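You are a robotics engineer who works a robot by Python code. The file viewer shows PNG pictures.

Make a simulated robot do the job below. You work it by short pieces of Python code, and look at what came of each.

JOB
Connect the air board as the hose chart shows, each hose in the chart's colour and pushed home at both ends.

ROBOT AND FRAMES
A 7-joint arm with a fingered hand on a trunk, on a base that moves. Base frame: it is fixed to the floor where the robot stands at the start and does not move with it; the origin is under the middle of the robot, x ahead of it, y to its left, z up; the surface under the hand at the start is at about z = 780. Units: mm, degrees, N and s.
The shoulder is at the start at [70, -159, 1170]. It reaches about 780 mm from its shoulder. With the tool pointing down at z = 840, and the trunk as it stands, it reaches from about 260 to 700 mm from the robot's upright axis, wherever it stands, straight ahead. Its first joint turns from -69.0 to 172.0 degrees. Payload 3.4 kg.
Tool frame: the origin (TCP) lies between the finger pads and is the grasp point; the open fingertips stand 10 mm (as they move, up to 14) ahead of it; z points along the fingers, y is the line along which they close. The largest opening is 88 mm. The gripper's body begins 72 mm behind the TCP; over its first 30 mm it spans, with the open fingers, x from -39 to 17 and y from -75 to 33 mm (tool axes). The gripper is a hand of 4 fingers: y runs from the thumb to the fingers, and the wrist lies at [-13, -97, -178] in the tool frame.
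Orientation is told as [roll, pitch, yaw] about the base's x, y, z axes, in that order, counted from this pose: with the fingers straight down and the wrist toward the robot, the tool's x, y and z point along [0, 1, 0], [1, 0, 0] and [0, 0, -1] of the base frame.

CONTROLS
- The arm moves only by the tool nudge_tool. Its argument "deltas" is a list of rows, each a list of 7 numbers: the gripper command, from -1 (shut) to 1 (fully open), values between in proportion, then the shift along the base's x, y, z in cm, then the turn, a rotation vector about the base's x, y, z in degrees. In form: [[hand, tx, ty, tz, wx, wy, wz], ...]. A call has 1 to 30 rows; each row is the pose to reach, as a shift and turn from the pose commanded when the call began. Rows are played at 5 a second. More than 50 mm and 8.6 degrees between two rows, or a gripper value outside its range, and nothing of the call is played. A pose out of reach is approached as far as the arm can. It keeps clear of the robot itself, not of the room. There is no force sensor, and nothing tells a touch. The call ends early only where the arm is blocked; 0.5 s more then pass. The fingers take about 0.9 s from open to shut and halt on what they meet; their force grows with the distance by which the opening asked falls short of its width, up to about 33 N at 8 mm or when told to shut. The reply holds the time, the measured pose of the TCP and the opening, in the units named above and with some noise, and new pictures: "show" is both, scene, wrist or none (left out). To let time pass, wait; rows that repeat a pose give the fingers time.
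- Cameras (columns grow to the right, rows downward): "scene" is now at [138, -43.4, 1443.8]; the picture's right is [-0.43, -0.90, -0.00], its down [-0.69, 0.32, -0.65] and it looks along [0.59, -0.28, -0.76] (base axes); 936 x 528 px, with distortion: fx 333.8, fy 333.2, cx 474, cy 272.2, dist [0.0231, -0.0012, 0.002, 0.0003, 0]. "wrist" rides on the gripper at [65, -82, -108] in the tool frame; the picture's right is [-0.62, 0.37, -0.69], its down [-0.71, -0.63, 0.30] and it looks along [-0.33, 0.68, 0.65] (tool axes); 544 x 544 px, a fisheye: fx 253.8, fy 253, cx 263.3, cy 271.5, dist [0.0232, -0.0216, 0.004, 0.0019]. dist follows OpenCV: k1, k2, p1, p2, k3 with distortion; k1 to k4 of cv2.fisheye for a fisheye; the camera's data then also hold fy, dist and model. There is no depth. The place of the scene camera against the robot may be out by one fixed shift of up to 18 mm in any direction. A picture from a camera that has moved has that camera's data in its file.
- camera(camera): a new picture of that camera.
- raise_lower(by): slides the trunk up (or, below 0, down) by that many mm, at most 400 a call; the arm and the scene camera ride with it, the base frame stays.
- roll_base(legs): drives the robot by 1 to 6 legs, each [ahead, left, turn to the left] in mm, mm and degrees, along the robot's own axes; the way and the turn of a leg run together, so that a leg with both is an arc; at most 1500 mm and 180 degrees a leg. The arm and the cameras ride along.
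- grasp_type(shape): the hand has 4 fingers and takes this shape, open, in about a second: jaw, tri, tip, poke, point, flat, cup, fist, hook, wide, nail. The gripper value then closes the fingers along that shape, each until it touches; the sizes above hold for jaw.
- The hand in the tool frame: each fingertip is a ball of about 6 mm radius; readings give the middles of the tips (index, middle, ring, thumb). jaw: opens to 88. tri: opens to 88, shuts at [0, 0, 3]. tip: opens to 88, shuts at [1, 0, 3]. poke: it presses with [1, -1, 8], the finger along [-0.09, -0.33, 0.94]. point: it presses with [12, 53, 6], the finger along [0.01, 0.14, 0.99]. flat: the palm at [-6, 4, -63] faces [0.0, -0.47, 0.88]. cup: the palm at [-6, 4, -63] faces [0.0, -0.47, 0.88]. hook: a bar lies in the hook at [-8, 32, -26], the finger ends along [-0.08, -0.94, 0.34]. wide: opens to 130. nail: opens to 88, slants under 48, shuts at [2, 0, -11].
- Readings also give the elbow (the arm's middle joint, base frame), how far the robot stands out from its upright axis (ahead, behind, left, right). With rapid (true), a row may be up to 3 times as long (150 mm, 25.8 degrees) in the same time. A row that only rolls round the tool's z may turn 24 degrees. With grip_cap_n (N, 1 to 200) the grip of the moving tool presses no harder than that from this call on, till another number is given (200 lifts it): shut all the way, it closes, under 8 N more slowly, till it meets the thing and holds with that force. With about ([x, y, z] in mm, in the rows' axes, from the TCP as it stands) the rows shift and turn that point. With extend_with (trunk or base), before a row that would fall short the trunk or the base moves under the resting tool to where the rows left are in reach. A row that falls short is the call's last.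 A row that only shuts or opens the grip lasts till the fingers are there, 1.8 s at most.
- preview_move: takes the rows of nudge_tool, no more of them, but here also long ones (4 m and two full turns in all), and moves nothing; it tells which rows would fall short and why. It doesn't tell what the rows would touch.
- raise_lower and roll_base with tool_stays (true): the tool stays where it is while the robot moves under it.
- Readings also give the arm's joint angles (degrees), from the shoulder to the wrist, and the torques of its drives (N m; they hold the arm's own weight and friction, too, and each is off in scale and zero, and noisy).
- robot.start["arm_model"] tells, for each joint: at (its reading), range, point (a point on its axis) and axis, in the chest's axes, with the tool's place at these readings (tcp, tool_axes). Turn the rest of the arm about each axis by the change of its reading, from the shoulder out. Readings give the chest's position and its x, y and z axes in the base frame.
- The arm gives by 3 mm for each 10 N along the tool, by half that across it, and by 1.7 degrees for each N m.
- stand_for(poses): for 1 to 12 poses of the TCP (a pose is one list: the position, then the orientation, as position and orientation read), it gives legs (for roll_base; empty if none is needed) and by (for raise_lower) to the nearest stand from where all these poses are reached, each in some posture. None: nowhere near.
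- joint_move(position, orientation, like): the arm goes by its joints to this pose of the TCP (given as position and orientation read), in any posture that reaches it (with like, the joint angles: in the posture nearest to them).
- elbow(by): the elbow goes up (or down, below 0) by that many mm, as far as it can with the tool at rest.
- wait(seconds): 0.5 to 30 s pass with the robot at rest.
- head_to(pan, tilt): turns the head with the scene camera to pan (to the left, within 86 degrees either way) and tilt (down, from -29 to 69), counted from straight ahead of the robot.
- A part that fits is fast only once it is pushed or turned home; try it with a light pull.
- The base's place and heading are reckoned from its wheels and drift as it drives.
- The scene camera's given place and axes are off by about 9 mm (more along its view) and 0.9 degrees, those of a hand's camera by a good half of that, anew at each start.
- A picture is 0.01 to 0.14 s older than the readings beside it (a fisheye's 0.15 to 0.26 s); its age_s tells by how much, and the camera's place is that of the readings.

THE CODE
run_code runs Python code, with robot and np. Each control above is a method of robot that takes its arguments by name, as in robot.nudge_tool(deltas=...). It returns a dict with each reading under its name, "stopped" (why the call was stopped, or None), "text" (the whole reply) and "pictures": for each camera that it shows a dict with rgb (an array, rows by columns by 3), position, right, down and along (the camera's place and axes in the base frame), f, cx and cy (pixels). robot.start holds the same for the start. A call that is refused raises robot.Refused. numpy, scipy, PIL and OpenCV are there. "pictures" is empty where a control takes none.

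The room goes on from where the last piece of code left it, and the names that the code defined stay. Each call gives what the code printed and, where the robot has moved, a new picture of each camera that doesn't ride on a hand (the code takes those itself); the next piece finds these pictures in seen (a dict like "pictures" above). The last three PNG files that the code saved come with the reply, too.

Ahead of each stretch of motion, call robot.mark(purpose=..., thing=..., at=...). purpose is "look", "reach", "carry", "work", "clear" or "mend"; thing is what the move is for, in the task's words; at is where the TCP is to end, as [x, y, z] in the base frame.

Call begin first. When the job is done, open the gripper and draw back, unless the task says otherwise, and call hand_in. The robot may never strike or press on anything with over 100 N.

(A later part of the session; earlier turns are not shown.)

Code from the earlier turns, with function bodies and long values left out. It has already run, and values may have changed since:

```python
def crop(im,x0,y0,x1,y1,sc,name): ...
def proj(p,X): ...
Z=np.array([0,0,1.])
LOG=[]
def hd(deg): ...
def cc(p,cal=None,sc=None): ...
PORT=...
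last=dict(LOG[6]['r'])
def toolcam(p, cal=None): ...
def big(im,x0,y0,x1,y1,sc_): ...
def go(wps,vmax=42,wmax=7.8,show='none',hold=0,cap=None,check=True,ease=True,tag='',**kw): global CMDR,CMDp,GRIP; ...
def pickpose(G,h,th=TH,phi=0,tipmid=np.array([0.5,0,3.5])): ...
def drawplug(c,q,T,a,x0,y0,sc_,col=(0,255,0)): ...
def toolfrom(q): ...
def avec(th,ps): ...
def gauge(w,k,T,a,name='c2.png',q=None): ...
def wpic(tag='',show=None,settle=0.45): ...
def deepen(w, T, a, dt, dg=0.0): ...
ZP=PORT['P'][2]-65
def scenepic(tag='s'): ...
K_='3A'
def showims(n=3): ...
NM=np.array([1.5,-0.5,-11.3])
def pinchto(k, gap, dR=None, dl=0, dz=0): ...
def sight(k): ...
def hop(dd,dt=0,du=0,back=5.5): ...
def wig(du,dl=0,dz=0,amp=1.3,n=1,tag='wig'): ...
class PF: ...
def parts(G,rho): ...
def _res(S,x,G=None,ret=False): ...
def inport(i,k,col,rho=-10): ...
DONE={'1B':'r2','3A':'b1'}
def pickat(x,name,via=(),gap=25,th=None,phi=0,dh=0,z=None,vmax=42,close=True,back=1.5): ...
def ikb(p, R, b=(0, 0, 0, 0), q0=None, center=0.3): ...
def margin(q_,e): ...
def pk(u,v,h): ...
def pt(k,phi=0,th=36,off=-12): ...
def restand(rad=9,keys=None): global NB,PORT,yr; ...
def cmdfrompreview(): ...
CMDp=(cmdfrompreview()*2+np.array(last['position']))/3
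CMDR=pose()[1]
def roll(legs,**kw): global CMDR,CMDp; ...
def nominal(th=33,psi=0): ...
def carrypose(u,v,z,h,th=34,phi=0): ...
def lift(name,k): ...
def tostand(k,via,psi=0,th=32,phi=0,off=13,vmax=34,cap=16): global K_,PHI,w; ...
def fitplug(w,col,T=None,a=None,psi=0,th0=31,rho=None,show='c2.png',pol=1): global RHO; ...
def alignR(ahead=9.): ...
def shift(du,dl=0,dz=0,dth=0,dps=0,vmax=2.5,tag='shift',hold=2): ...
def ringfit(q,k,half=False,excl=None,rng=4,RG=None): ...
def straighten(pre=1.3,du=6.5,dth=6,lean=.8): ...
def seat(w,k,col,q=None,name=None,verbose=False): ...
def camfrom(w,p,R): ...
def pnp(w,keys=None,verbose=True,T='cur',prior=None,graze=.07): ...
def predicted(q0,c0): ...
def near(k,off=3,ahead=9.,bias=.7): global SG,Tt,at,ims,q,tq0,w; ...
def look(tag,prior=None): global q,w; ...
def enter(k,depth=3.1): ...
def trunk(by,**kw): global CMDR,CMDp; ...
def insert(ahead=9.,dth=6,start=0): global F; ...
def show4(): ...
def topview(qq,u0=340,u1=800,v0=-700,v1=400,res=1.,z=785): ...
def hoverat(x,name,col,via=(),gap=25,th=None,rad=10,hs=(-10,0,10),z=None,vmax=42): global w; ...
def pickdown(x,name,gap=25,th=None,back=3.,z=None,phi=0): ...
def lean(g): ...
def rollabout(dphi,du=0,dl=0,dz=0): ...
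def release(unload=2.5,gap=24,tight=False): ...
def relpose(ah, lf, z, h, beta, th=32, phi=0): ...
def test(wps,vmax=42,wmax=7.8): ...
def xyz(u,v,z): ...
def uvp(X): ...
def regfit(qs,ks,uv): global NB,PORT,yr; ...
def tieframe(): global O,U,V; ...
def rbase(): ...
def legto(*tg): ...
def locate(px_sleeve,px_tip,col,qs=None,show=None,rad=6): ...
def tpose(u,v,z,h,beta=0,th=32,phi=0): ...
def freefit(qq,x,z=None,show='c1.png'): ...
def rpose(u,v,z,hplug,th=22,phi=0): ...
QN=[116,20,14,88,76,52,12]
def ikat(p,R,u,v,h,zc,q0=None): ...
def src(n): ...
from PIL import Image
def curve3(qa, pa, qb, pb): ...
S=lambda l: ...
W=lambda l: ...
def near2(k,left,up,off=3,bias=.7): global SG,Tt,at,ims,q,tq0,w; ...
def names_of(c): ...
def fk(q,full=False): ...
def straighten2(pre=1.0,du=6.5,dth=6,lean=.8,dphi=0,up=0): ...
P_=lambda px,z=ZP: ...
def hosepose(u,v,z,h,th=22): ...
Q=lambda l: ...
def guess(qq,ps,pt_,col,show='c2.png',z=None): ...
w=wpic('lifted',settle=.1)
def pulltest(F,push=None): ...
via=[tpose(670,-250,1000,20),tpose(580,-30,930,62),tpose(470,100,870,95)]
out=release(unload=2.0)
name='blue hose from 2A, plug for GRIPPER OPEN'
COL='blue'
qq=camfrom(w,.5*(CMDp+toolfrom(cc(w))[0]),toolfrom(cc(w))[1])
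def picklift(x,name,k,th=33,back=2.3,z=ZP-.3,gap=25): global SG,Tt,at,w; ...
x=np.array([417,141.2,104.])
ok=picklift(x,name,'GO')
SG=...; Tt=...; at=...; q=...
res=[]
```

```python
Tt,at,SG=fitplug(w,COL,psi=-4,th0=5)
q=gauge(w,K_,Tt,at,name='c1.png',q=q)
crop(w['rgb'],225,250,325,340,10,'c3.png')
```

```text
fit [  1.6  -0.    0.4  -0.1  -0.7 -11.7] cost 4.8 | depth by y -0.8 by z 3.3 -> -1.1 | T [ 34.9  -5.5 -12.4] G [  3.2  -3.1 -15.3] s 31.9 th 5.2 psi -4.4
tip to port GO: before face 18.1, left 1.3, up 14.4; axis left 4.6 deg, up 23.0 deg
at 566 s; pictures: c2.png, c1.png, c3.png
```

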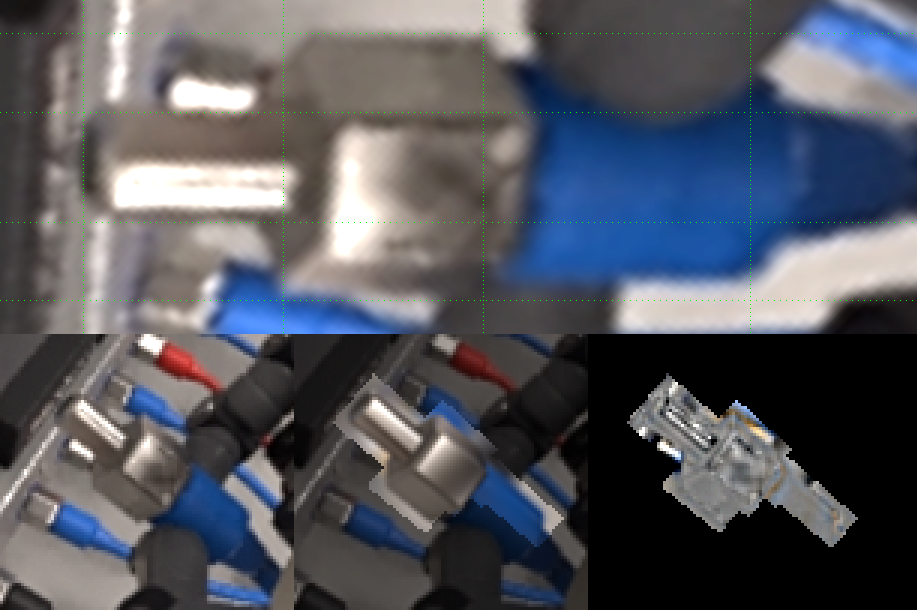

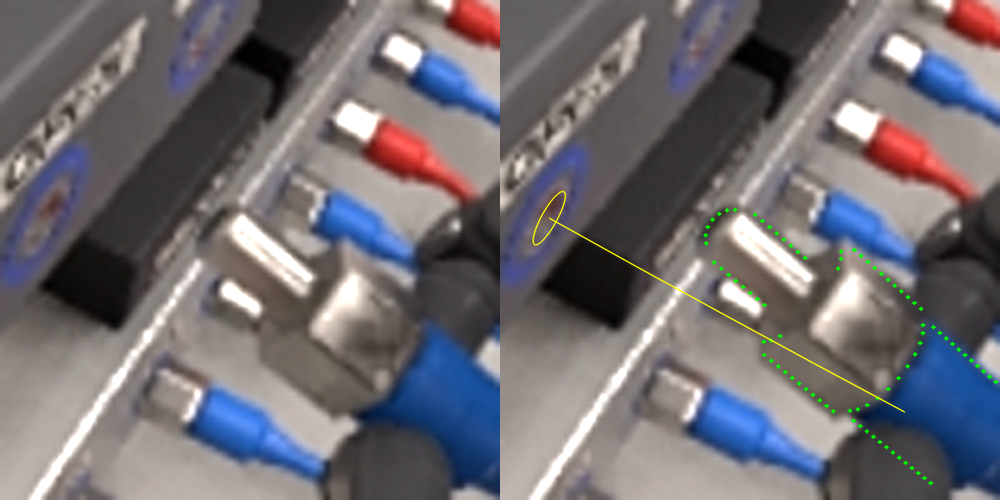

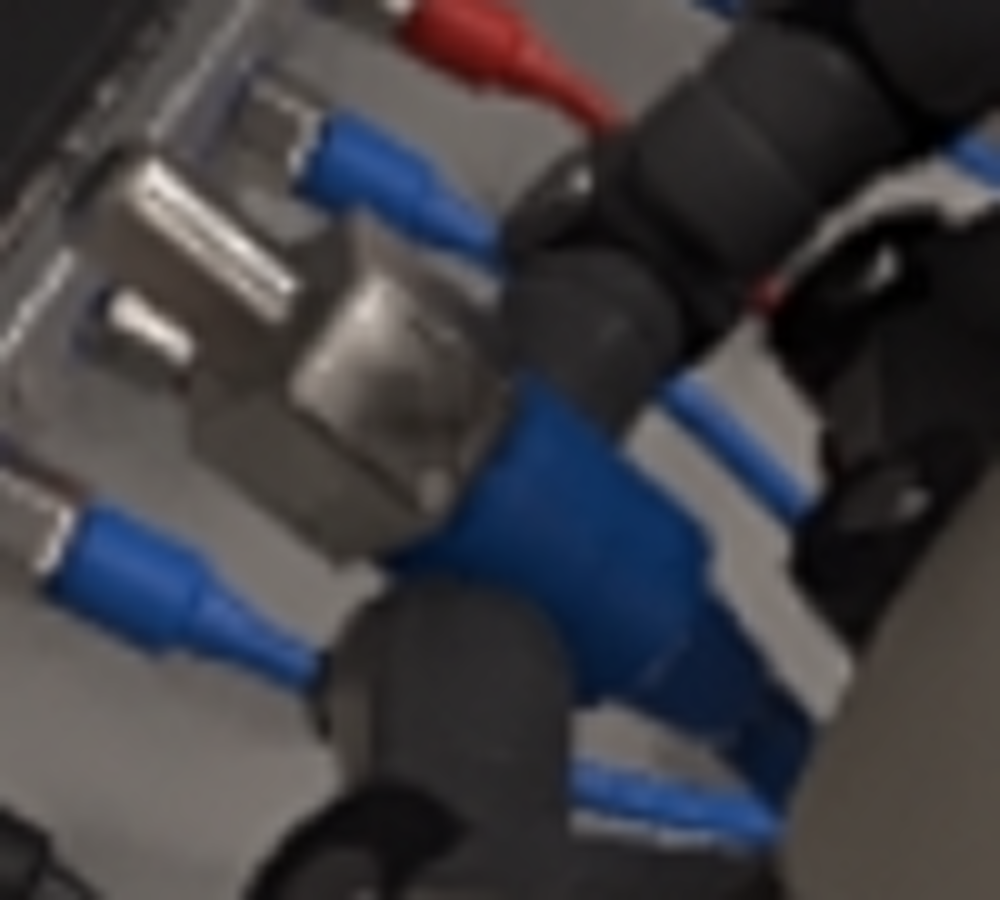

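```python
near2('GO',7.5,12.5,off=8)
showims(1)
```

```text
fit [  0.   -0.1  -1.   -0.2  -4.3 -15.2] cost 5.2 | depth by y 0.2 by z 4.5 -> -0.5 | T [ 35.4  -6.9 -14.1] G [  2.8  -3.3 -15.7] s 32.8 th 2.8 psi -6.2
depth change -2.2
pnp GO 0.85 (-0.1,-0.0) GS 0.82 (0.1,0.2) DS 0.95 (0.4,-0.3) | d [0.31 0.34 0.38] [-0.1  -0.09  0.01]
tip to port GO: before face 7.7, left 1.0, up 1.6; axis left 8.0 deg, up 13.5 deg
cam [ 774.1   72.  1083.6] [3.6, 7.2, -10.8] [2.2, -12.2, -12.7] 6.0
at 568 s; pictures: scene, c2.png, c1.png
```

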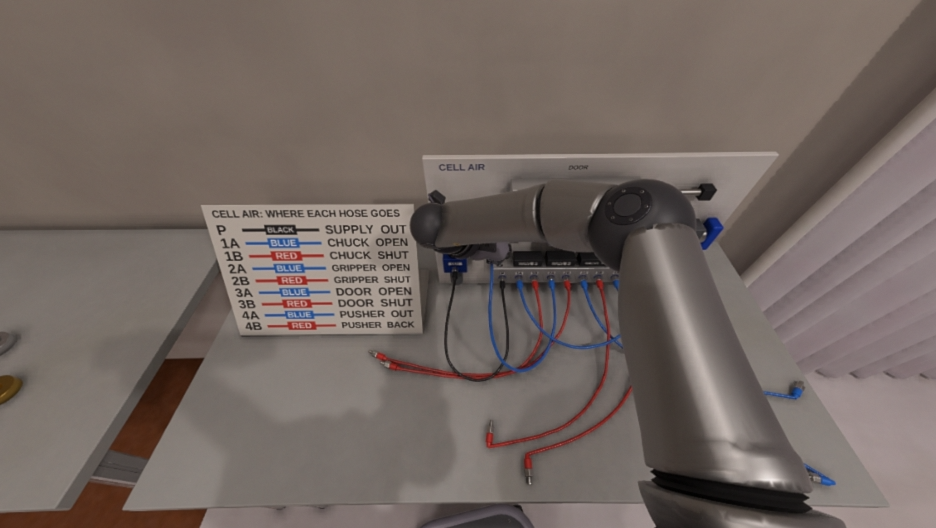

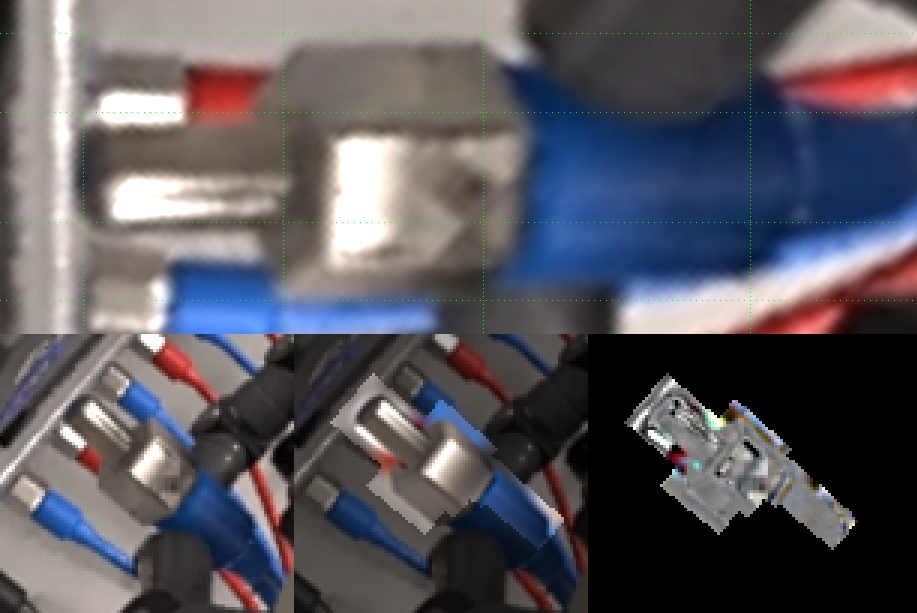

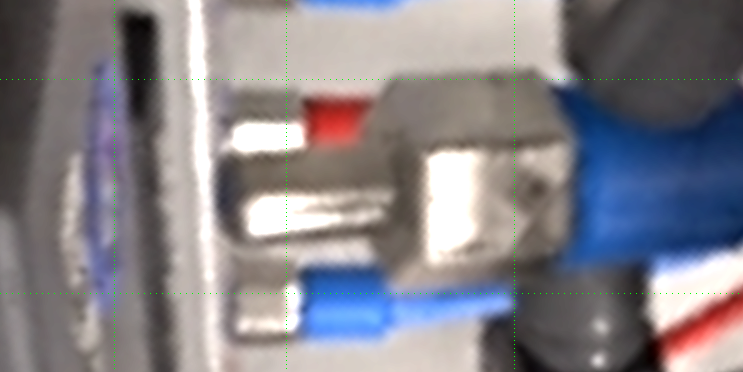

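```python
Tn,an,Sn=Tt.copy(),at.copy(),SG
for th0,ps in ((0,-4),(-3,-5),(2,-3),(3,-5)):
    T_,a_,s_=fitplug(w,COL,psi=ps,th0=th0,show=None);gauge(w,K_,T_,a_,name=None,q=q)
T_,a_,s_=fitplug(w,COL,psi=-4,th0=1)
```

```text
fit [  0.6   0.   -1.1  -1.1   5.3 -28.9] cost 5.9 | depth by y 1.9 by z 5.8 -> 0.5 | T [30.9 -3.7 -6.6] G [  3.7  -3.8 -16.2] s 28.8 th 19.3 psi 0.2
tip to port GO: before face 9.3, left -1.5, up -5.7; axis left 3.3 deg, up -0.4 deg
fit [  0.4   0.   -0.3  -1.1   6.2 -28.7] cost 5.9 | depth by y 1.3 by z 5.1 -> 0.1 | T [30.8 -3.7 -6.8] G [  3.7  -3.6 -16. ] s 28.7 th 18.7 psi -0.2
tip to port GO: before face 9.5, left -1.4, up -5.6; axis left 3.7 deg, up 0.2 deg
fit [  0.4   0.2  -3.   -2.4   4.  -29.9] cost 5.8 | depth by y 4.1 by z 7.1 -> 1.8 | T [31.  -3.6 -7.1] G [  3.5  -4.4 -16.3] s 29.0 th 18.6 psi 1.4
tip to port GO: before face 9.4, left -1.5, up -5.2; axis left 2.1 deg, up 0.3 deg
fit [  0.2   0.2  -3.7  -2.3   5.2 -24. ] cost 6.0 | depth by y 5.0 by z 8.5 -> 2.3 | T [31.7 -4.6 -8. ] G [  3.4  -4.6 -16.9] s 29.7 th 17.5 psi 0.0
tip to port GO: before face 9.1, left -0.5, up -4.1; axis left 3.5 deg, up 1.4 deg
fit [  0.8  -0.2  -2.1  -1.   -0.4 -25.9] cost 5.9 | depth by y 1.7 by z 6.2 -> 0.4 | T [32.  -5.5 -8.8] G [  3.5  -3.7 -16.6] s 29.7 th 15.1 psi -3.5
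at 568 s; pictures: c2.png
```

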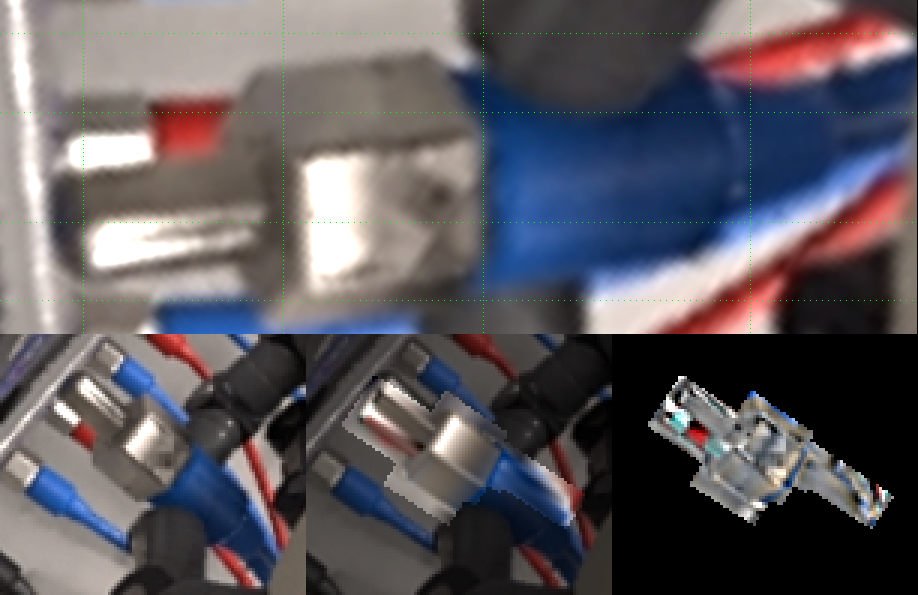

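```python
i0=[i for i,l in enumerate(LOG) if l['tag']=='GO stand'][-1]
A=big(LOG[i0]['rgb'],228,258,300,330,7);B=big(w['rgb'],228,258,300,330,7)
A=np.array(A);B=np.array(B)
Ts,as_=np.array([34.9,-5.5,-12.4]),avec(5.2,-4.4)
qt=toolcam(w)
A2=A.copy();B2=B.copy();drawplug(A2,qt,Ts,as_,228,258,7);drawplug(B2,qt,Ts,as_,228,258,7)
Image.fromarray(np.vstack([np.hstack([A,B]),np.hstack([A2,B2])])).save('c1.png')
```

```text
at 568 s; pictures: c1.png
```

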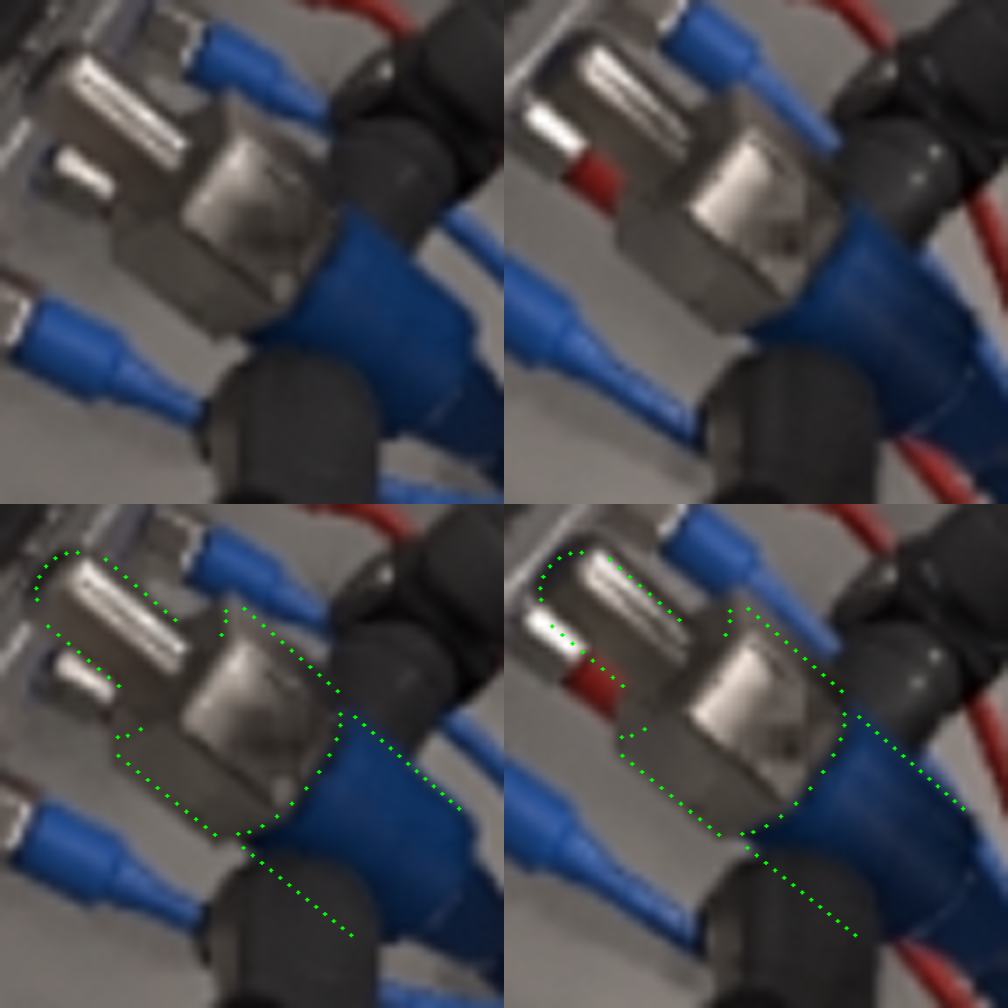

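```python
Gs=Ts-31.9*as_
for th_ in (5.2,3,2,1,0,-1):
    print(th_,proj(qt,[Gs+30*avec(th_,-4.4)])[0]-proj(qt,[Gs+30*as_])[0])
```

```text
5.2 [0. 0.]
3 [ 1.3 -0.8]
2 [ 1.9 -1.2]
1 [ 2.6 -1.6]
0 [ 3.2 -1.9]
-1 [ 3.9 -2.3]
at 568 s; pictures: none, as the robot has not moved
```

```python
at=avec(2.4,-4.4);Tt=Gs+31.9*at;SG=31.9;Tt,at=deepen(w,Tt,at,.7)
gauge(w,K_,Tt,at,name=None,q=q)
g_,o_,F=enter(K_,depth=3.3);print(last['fingertips'][0],last['fingertips'][3])
showims(2);crop(w['rgb'],170,200,400,430,5,'c3.png')
```

```text
tip to port GO: before face 7.9, left 0.2, up 2.0; axis left 7.4 deg, up 15.1 deg
no ports
enter: gap 9.3 off 1.3 | F [ 1.8 -0.9  1.4] fg 6.5 | pinch before 28.6 left -4.1 up -8.4 | tip(est) before -1.9 deep 0.0 across 0.0 | cam before 4 | 0 rings
[2.7, 6.8, -9.4] [2.2, -12.2, -12.7]
at 570 s; pictures: scene, c1.png, c3.png
```

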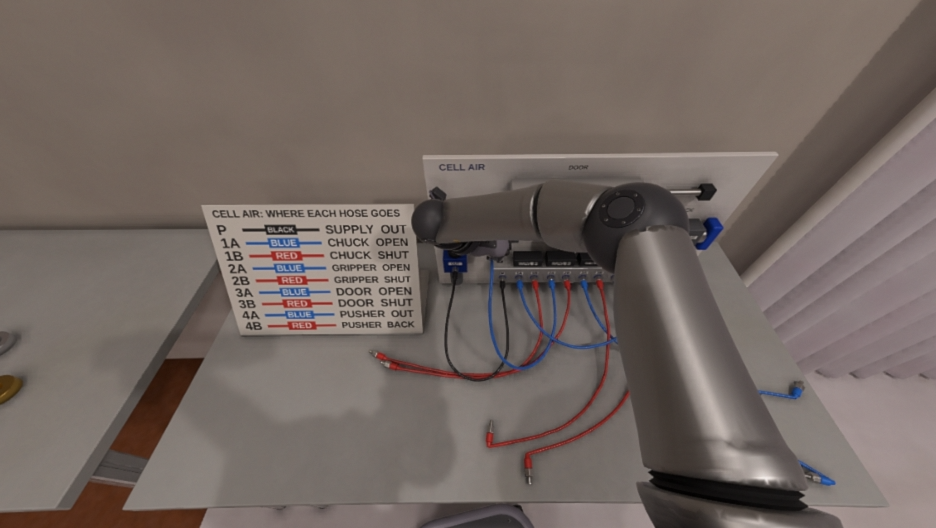

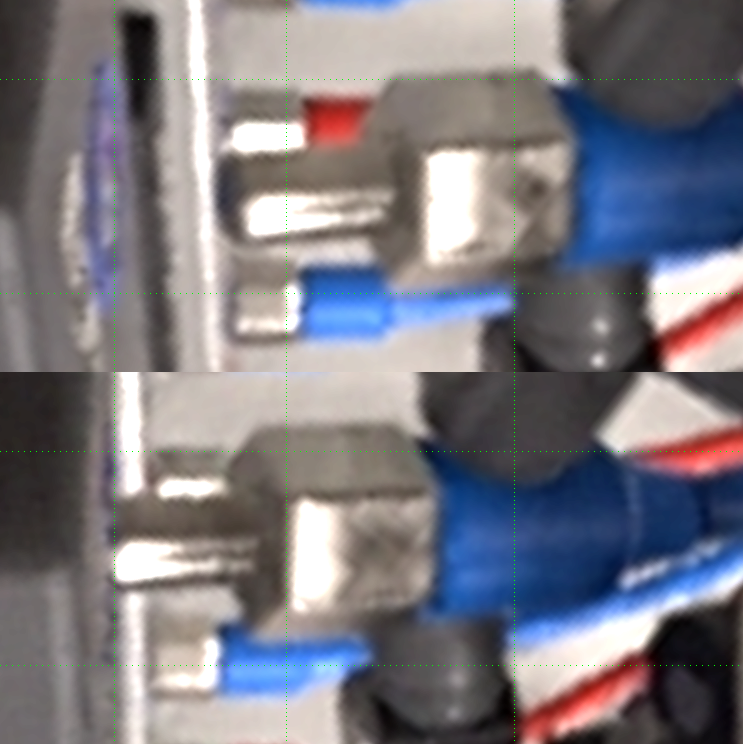

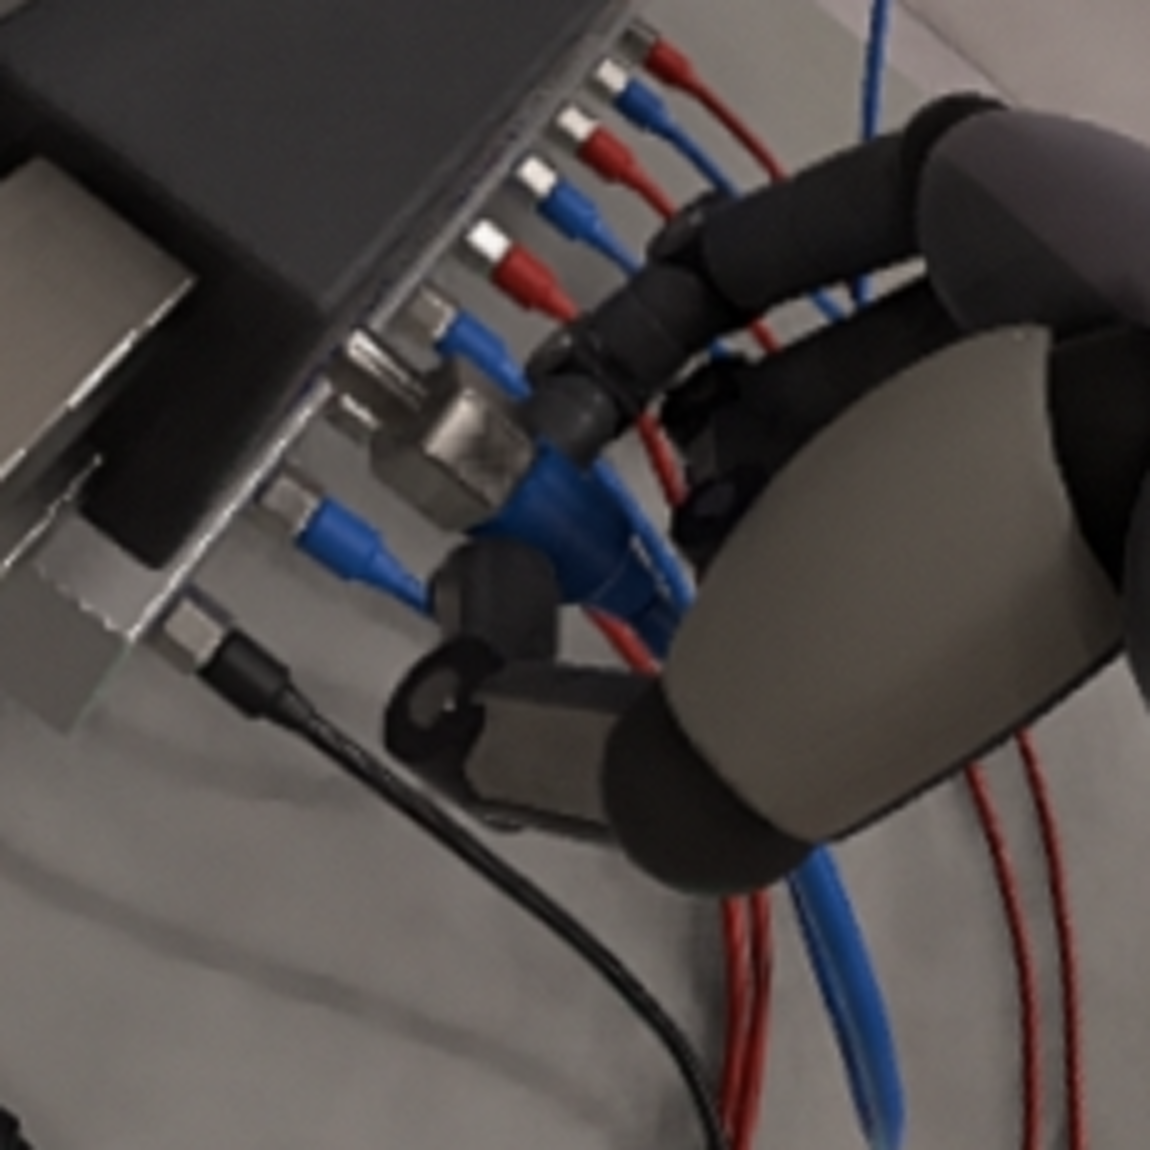

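```python
g_,o_,F=straighten2(pre=1.0,du=5.5,dth=11,lean=.3);print(last['fingertips'][0],last['fingertips'][3])
showims(2)
```

```text
straighten: gap 5.2 off -0.0 | F [7.7 2.2 3.1] fg 5.2 | pinch before 25.6 left -0.0 up -0.0 | tip(est) before -2.7 deep -13.8 across -4.9 | cam before 24 | 5 rings
[4.3, 6.8, -10.2] [2.4, -11.1, -12.3]
at 573 s; pictures: scene, c1.png
```

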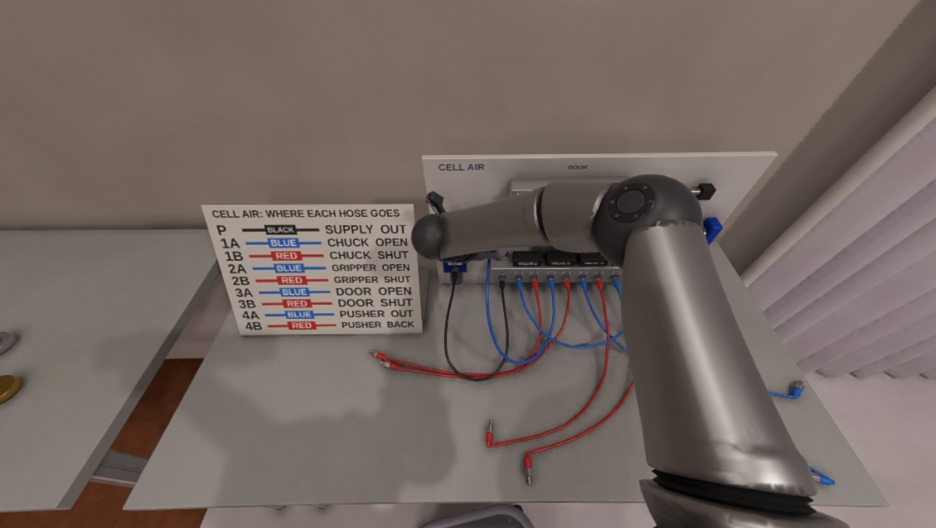

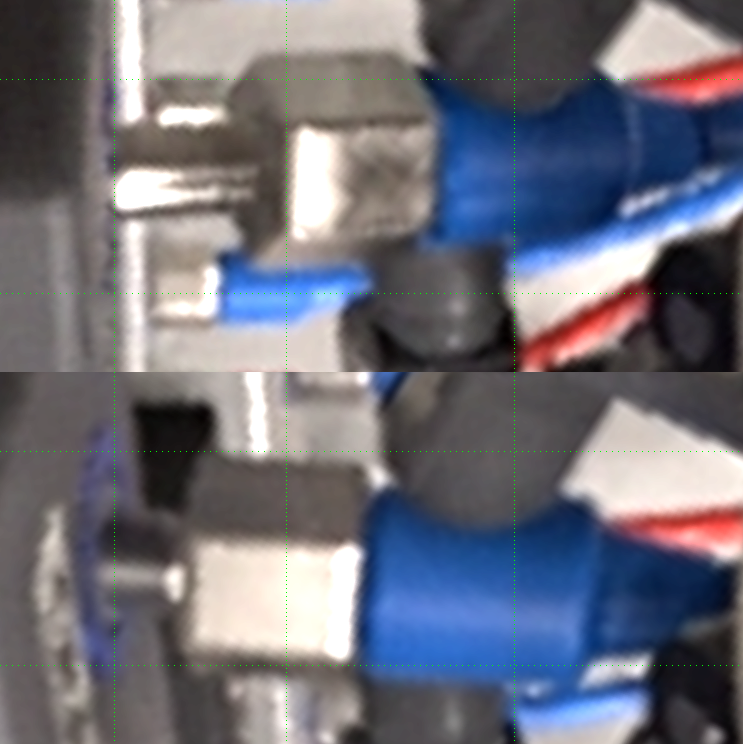

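```python
g_,o_,F=wig(7.5,.8,-1.9,amp=1.2,n=2);print(last['fingertips'][0],last['fingertips'][3]);showims(2)
```

```text
wig: gap 1.4 off 0.7 | F [10.8  3.1  2.8] fg 5.2 | pinch before 19.1 left 0.1 up -2.2 | tip(est) before -9.1 deep -12.3 across -3.7 | cam before 18 | 3 rings
[4.3, 6.8, -10.2] [1.3, -11.1, -12.0]
at 575 s; pictures: scene, c1.png
```

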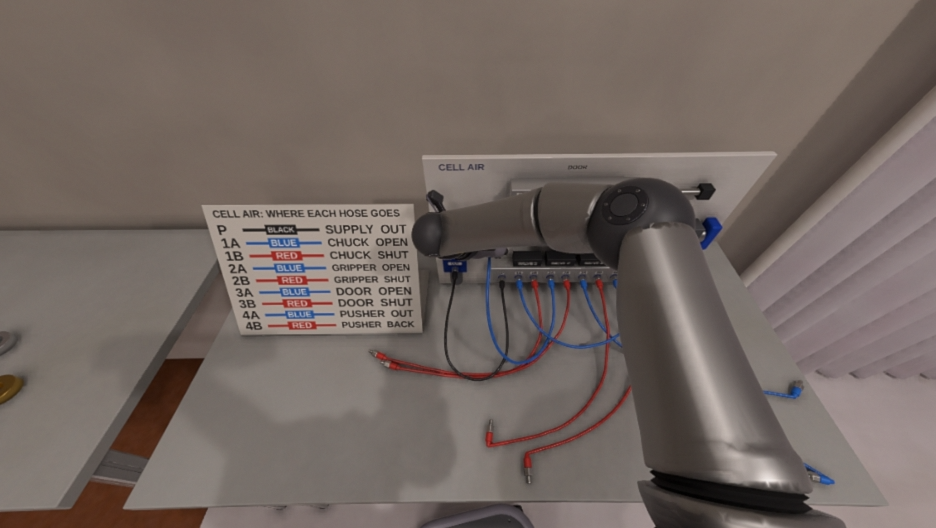

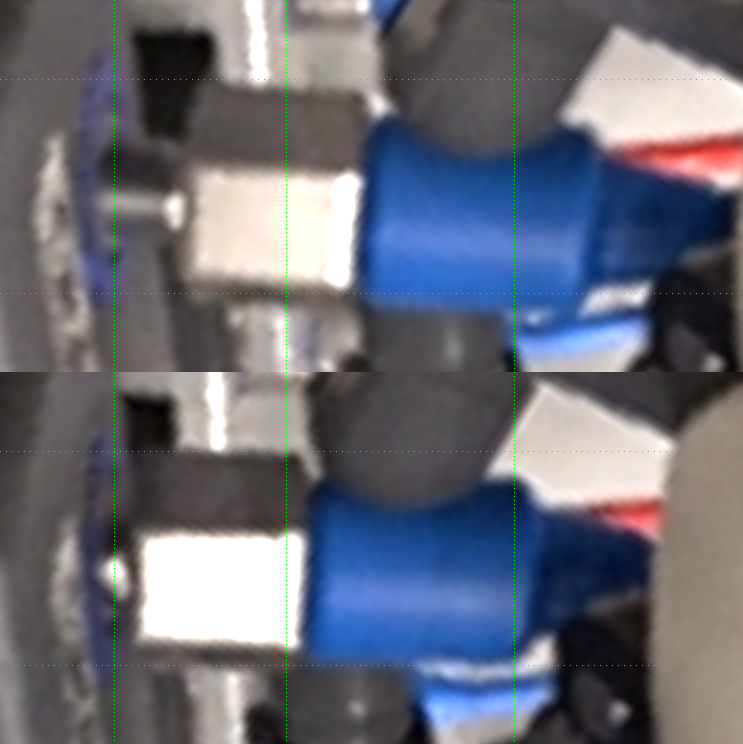

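```python
g_,o_,F=wig(3.2,0,-.7,amp=1.2,n=1);print(last['fingertips'][0],last['fingertips'][3])
if g_<.3:
    g_,o_,F=pulltest(np.array([F[0],F[1]-2,F[2]-2]))
showims(3)
```

```text
wig: gap 0.0 off 0.7 | F [10.5  4.   3.5] fg 5.2 | pinch before 17.3 left -0.1 up -2.4 | tip(est) before -11.0 deep -12.0 across -3.7 | cam before 16 | 2 rings
[4.3, 6.8, -10.2] [1.3, -11.1, -12.0]
pushed with [16.7  3.4  3.1]
pull: gap -0.3 off 0.5 | F [-1.6  0.6  1.9] fg 4.8 | pinch before 19.2 left -0.1 up -2.0 | tip(est) before -9.0 deep -12.3 across -3.9 | cam before 18 | 3 rings
at 578 s; pictures: scene, c1.png
```

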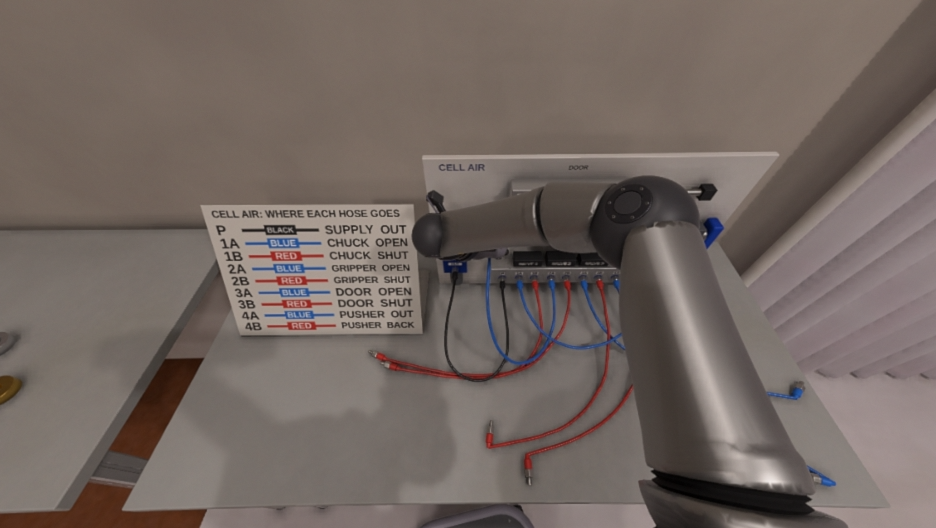

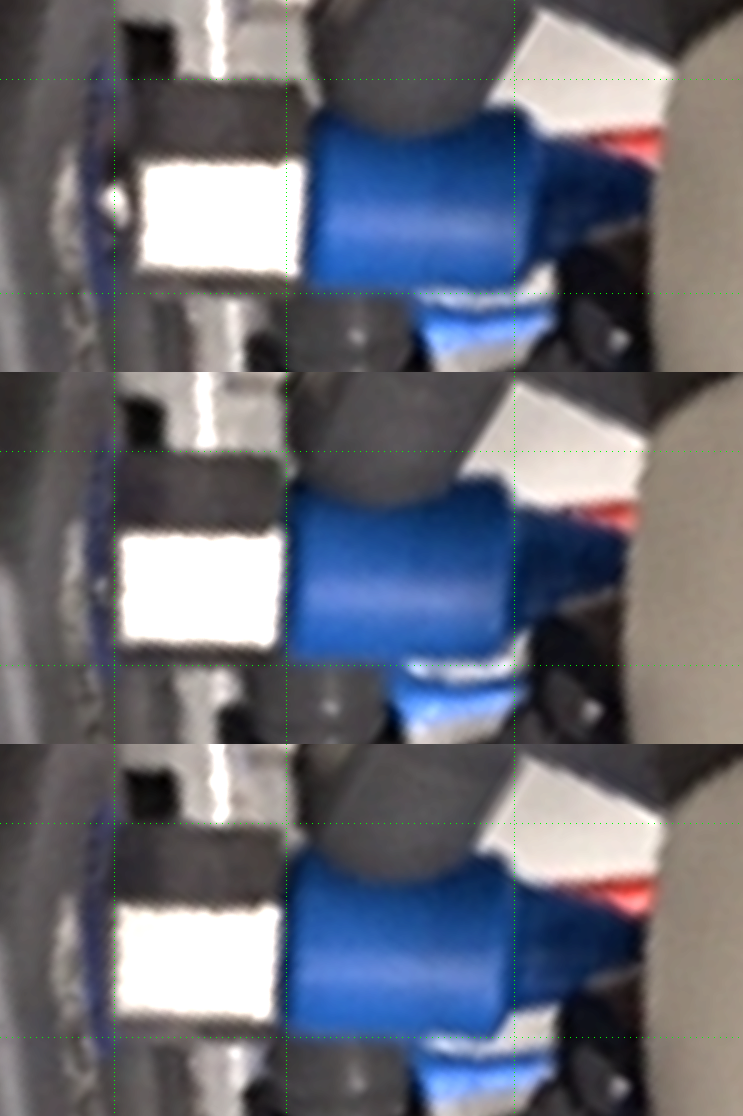

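```python
DONE['GO']='b3'
qs=scenepic();crop(qs['rgb'],350,300,600,400,6,'c3.png');crop(w['rgb'],240,330,440,544,5,'c1.png')
x=locate((380,357),(370.5,351.5),'red',qs,show='c2.png')
pg,Rg=pickpose(xyz(x[0],x[1],ZP-1.3)-3*hd(x[2]),x[2],31,0,tipmid=NM)
out=[(CMDp-16*CMDR[:,2],CMDR),(CMDp-42*CMDR[:,2]+8*Z,CMDR)]
via=[tpose(655,80,985,25),tpose(610,175,890,55)]
wps=out+via+[(pg+45*Z-18*hd(x[2]),Rg),(pg,Rg)]
print(test(wps));print(margin(*ikb(pg,Rg,q0=QN)),ikb(pg,Rg,q0=QN)[0])
car=[(pg+16*Z,Rg),tpose(590,210,880,75,12),tpose(500,130,950,85,18),tpose(470,0,960,60,15),tpose(500,-150,960,25,10),tpose(600,-320,965,0,5),tpose(700,-420,970,-3,0)]
for c in car: print(margin(*ikb(*c,q0=QN)),end=' ')
print(test(wps+car+[pt('CS',10,29,13),pt('CS',10,36,-14)]))
```

```text
plug [618.7 222.1  67.9] 0.4
(13, 'every row is in reach')
 26/j2 [ 66.5   3.   62.3  79.3  17.   67.9 -23. ]
 26/j2  33/j2   5/j4 X 134  X 182    8/j4  39/j1 (30, 'would fall short: row 16, 17, 18, 19, 20, 21, 22, 23, 24, 25, 26, 27, 28, 29, 30 (row 16: joint 4 at its end (1 is at the shoulder); short by 39.0 mm and 6.0 degrees; ano')
at 578 s; pictures: scene, c3.png, c1.png, c2.png
```

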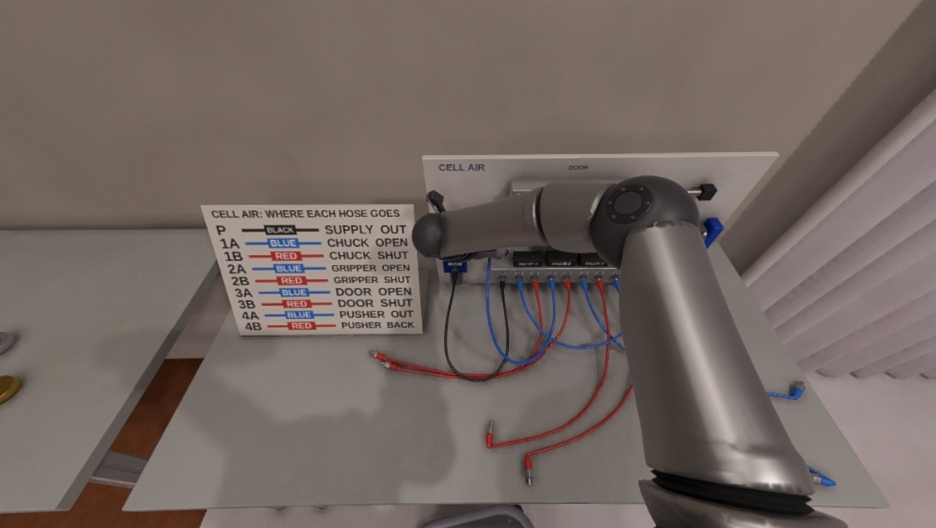

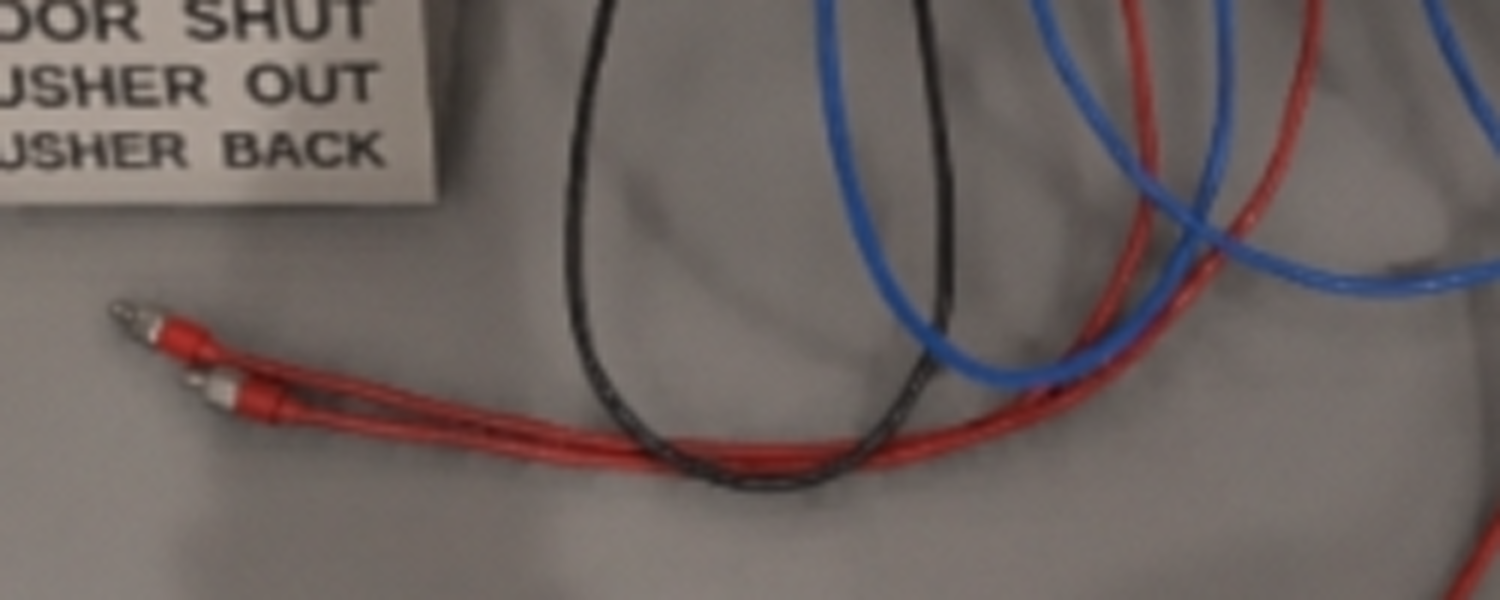

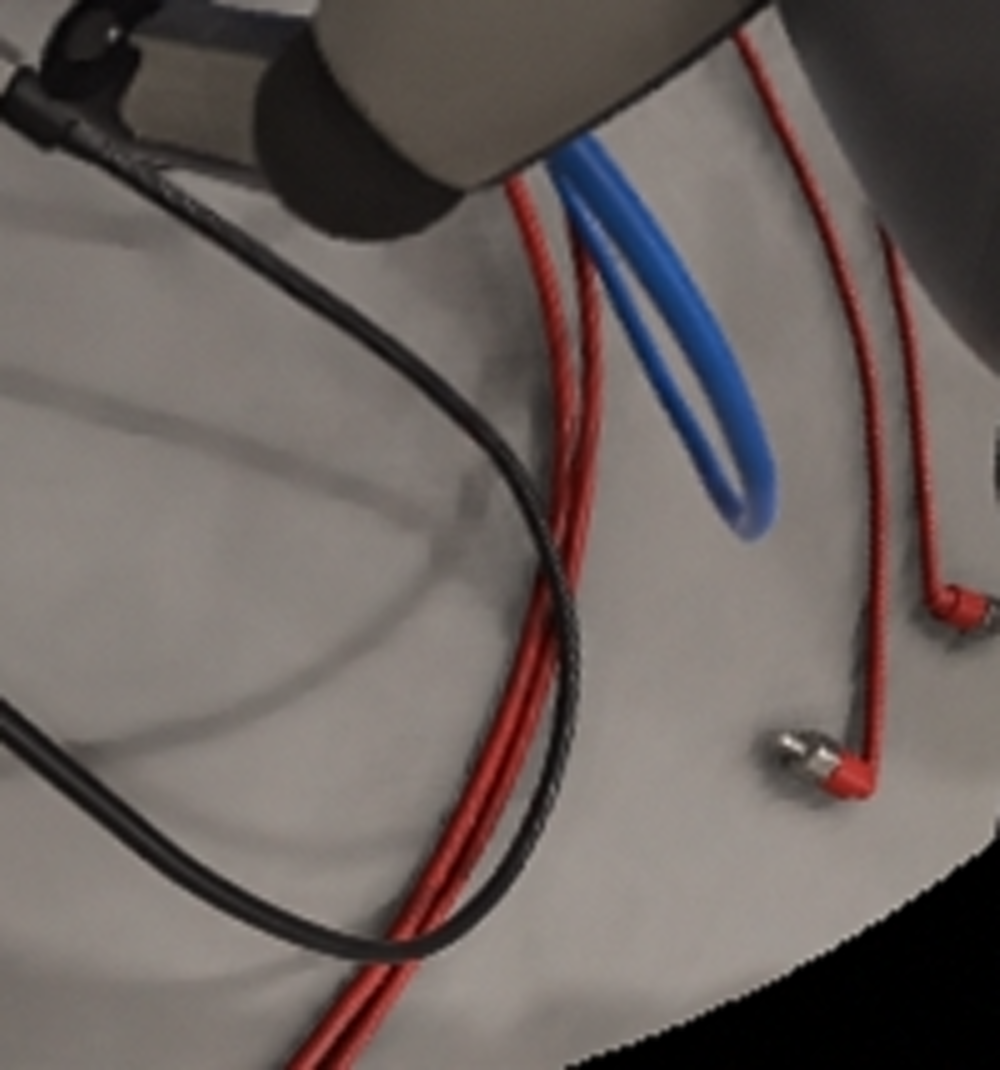

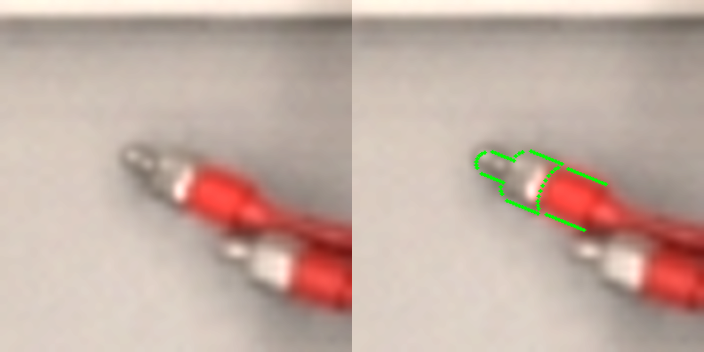

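```python
def wrist_d(p,R,b=(0,0,0)):
    return None
for u_ in (460,500,540):
  for z_ in (850,890,930):
    print(u_,z_,[ (v_,h_,margin(*ikb(*tpose(u_,v_,z_,h_,5),q0=QN))) for v_,h_ in ((100,70),(0,45),(-100,15),(-200,-10),(-300,-20))])
print('r4',margin(*ikb(*pk(465,-25,0),q0=QN)),'r1',[margin(*ikb(*pk(425,-65,h_),q0=QN)) for h_ in (0,40,70,100,130,180)])
print('back100: r4',margin(*ikb(*pk(465,-25,0),b=(-80,0,0,0),q0=QN)),'r1',[margin(*ikb(*pk(425,-65,h_),b=(-80,0,0,0),q0=QN)) for h_ in (0,40,70,100,130,180)])
for k_ in ('CS','GS','PO','PB','DS','DO'): print(k_,margin(*ikb(*pt(k_),q0=QN)),margin(*ikb(*pt(k_),b=(-80,0,0,0),q0=QN)))
print('r2',margin(*ikb(pg,Rg,b=(-80,0,0,0),q0=QN)),'b1',margin(*ikb(*pk(548,-646,-40),q0=QN)),margin(*ikb(*pk(548,-646,-40),b=(-80,0,0,0),q0=QN)))
```

```text
460 850 [(100, 70, ' 15/j4'), (0, 45, '  9/j4'), (-100, 15, '  7/j4'), (-200, -10, '  6/j4'), (-300, -20, '  8/j4')]
460 890 [(100, 70, '  8/j4'), (0, 45, '  2/j4'), (-100, 15, 'X   5 '), (-200, -10, 'X  12 '), (-300, -20, '  0/j4')]
460 930 [(100, 70, '  2/j4'), (0, 45, 'X  50 '), (-100, 15, 'X  73 '), (-200, -10, 'X  88 '), (-300, -20, 'X  80 ')]
500 850 [(100, 70, ' 18/j4'), (0, 45, ' 11/j4'), (-100, 15, ' 10/j4'), (-200, -10, ' 11/j4'), (-300, -20, ' 12/j4')]
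500 890 [(100, 70, ' 11/j4'), (0, 45, '  4/j4'), (-100, 15, '  3/j4'), (-200, -10, '  3/j4'), (-300, -20, '  5/j4')]
500 930 [(100, 70, '  5/j4'), (0, 45, 'X  22 '), (-100, 15, 'X  39 '), (-200, -10, 'X  33 '), (-300, -20, 'X  12 ')]
540 850 [(100, 70, ' 22/j4'), (0, 45, ' 15/j4'), (-100, 15, ' 14/j4'), (-200, -10, ' 16/j4'), (-300, -20, ' 18/j4')]
540 890 [(100, 70, ' 15/j4'), (0, 45, '  8/j4'), (-100, 15, '  7/j4'), (-200, -10, '  9/j4'), (-300, -20, ' 11/j4')]
540 930 [(100, 70, ' 10/j4'), (0, 45, '  2/j4'), (-100, 15, '  1/j4'), (-200, -10, '  3/j4'), (-300, -20, '  6/j4')]
r4  16/j2 r1 [' 16/j2', ' 10/j6', ' 14/j4', ' 17/j4', ' 24/j4', ' 40/j4']
back100: r4  21/j2 r1 [' 22/j2', ' 20/j4', ' 18/j4', ' 24/j4', ' 35/j4', ' 38/j5']
CS  40/j1  55/j4
GS  34/j2  33/j2
PO  42/j2  43/j2
PB  43/j1  47/j2
DS  38/j1  37/j2
DO  23/j1  41/j1
r2  24/j2 b1  54/j4   9/j4
at 578 s; pictures: none, as the robot has not moved
```

```python
print(curve3(qs,[(350+a_/6,300+b_/6) for a_,b_ in [(840,150),(900,310),(1020,378),(1120,345),(1200,230)]],q,[(240+a_/5,330+b_/5) for a_,b_ in [(570,140),(660,270),(740,410),(765,490),(752,535),(720,500),(650,380),(570,210)]]))
car=[(pg+16*Z,Rg),tpose(585,212,850,70,10),tpose(510,140,880,62,20),tpose(492,20,876,35,24),tpose(492,-110,874,0,22),tpose(515,-250,885,-22,15),tpose(590,-370,925,-20,8),tpose(700,-425,968,-4,0)]
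for c in car: print(margin(*ikb(*c,q0=QN)),end=' ')
print(test(wps+car+[pt('CS',10,29,13),pt('CS',10,36,-14)]))
out=release(unload=2.0)
name='red hose from 1B, plug for CHUCK SHUT';COL='red'
x=hoverat(x,name,COL,via=out+via,th=31,gap=21,rad=6,vmax=42)
qq=camfrom(w,.5*(CMDp+toolfrom(cc(w))[0]),toolfrom(cc(w))[1]);T_,a_=freefit(qq,x,show='c3.png')
crop(w['rgb'],120,220,400,500,4,'c1.png')
```

```text
[[ 634.5  -19.5  899.5   12.4]
 [ 588.7  -38.7  876.     0.1]
 [ 578.   -79.7  847.5    0.1]
 [ 598.4 -118.   828.5    0.2]
 [ 642.3 -151.6  829.     5.9]]
 26/j2  30/j2  17/j6   6/j6  13/j4  10/j4  19/j4  40/j1 (30, 'every row is in reach')
plug [621.1 220.8  65. ] 0.37
fit [ 0.   0.   0.3 -0.  -0.4 -0.8] cost 3.3 tip [634.2 247.9 787.7] sleeve [622.  220.5 786.9] heading 65.9 pitch 1.6
at 582 s; pictures: scene, c2.png, c3.png, c1.png
```

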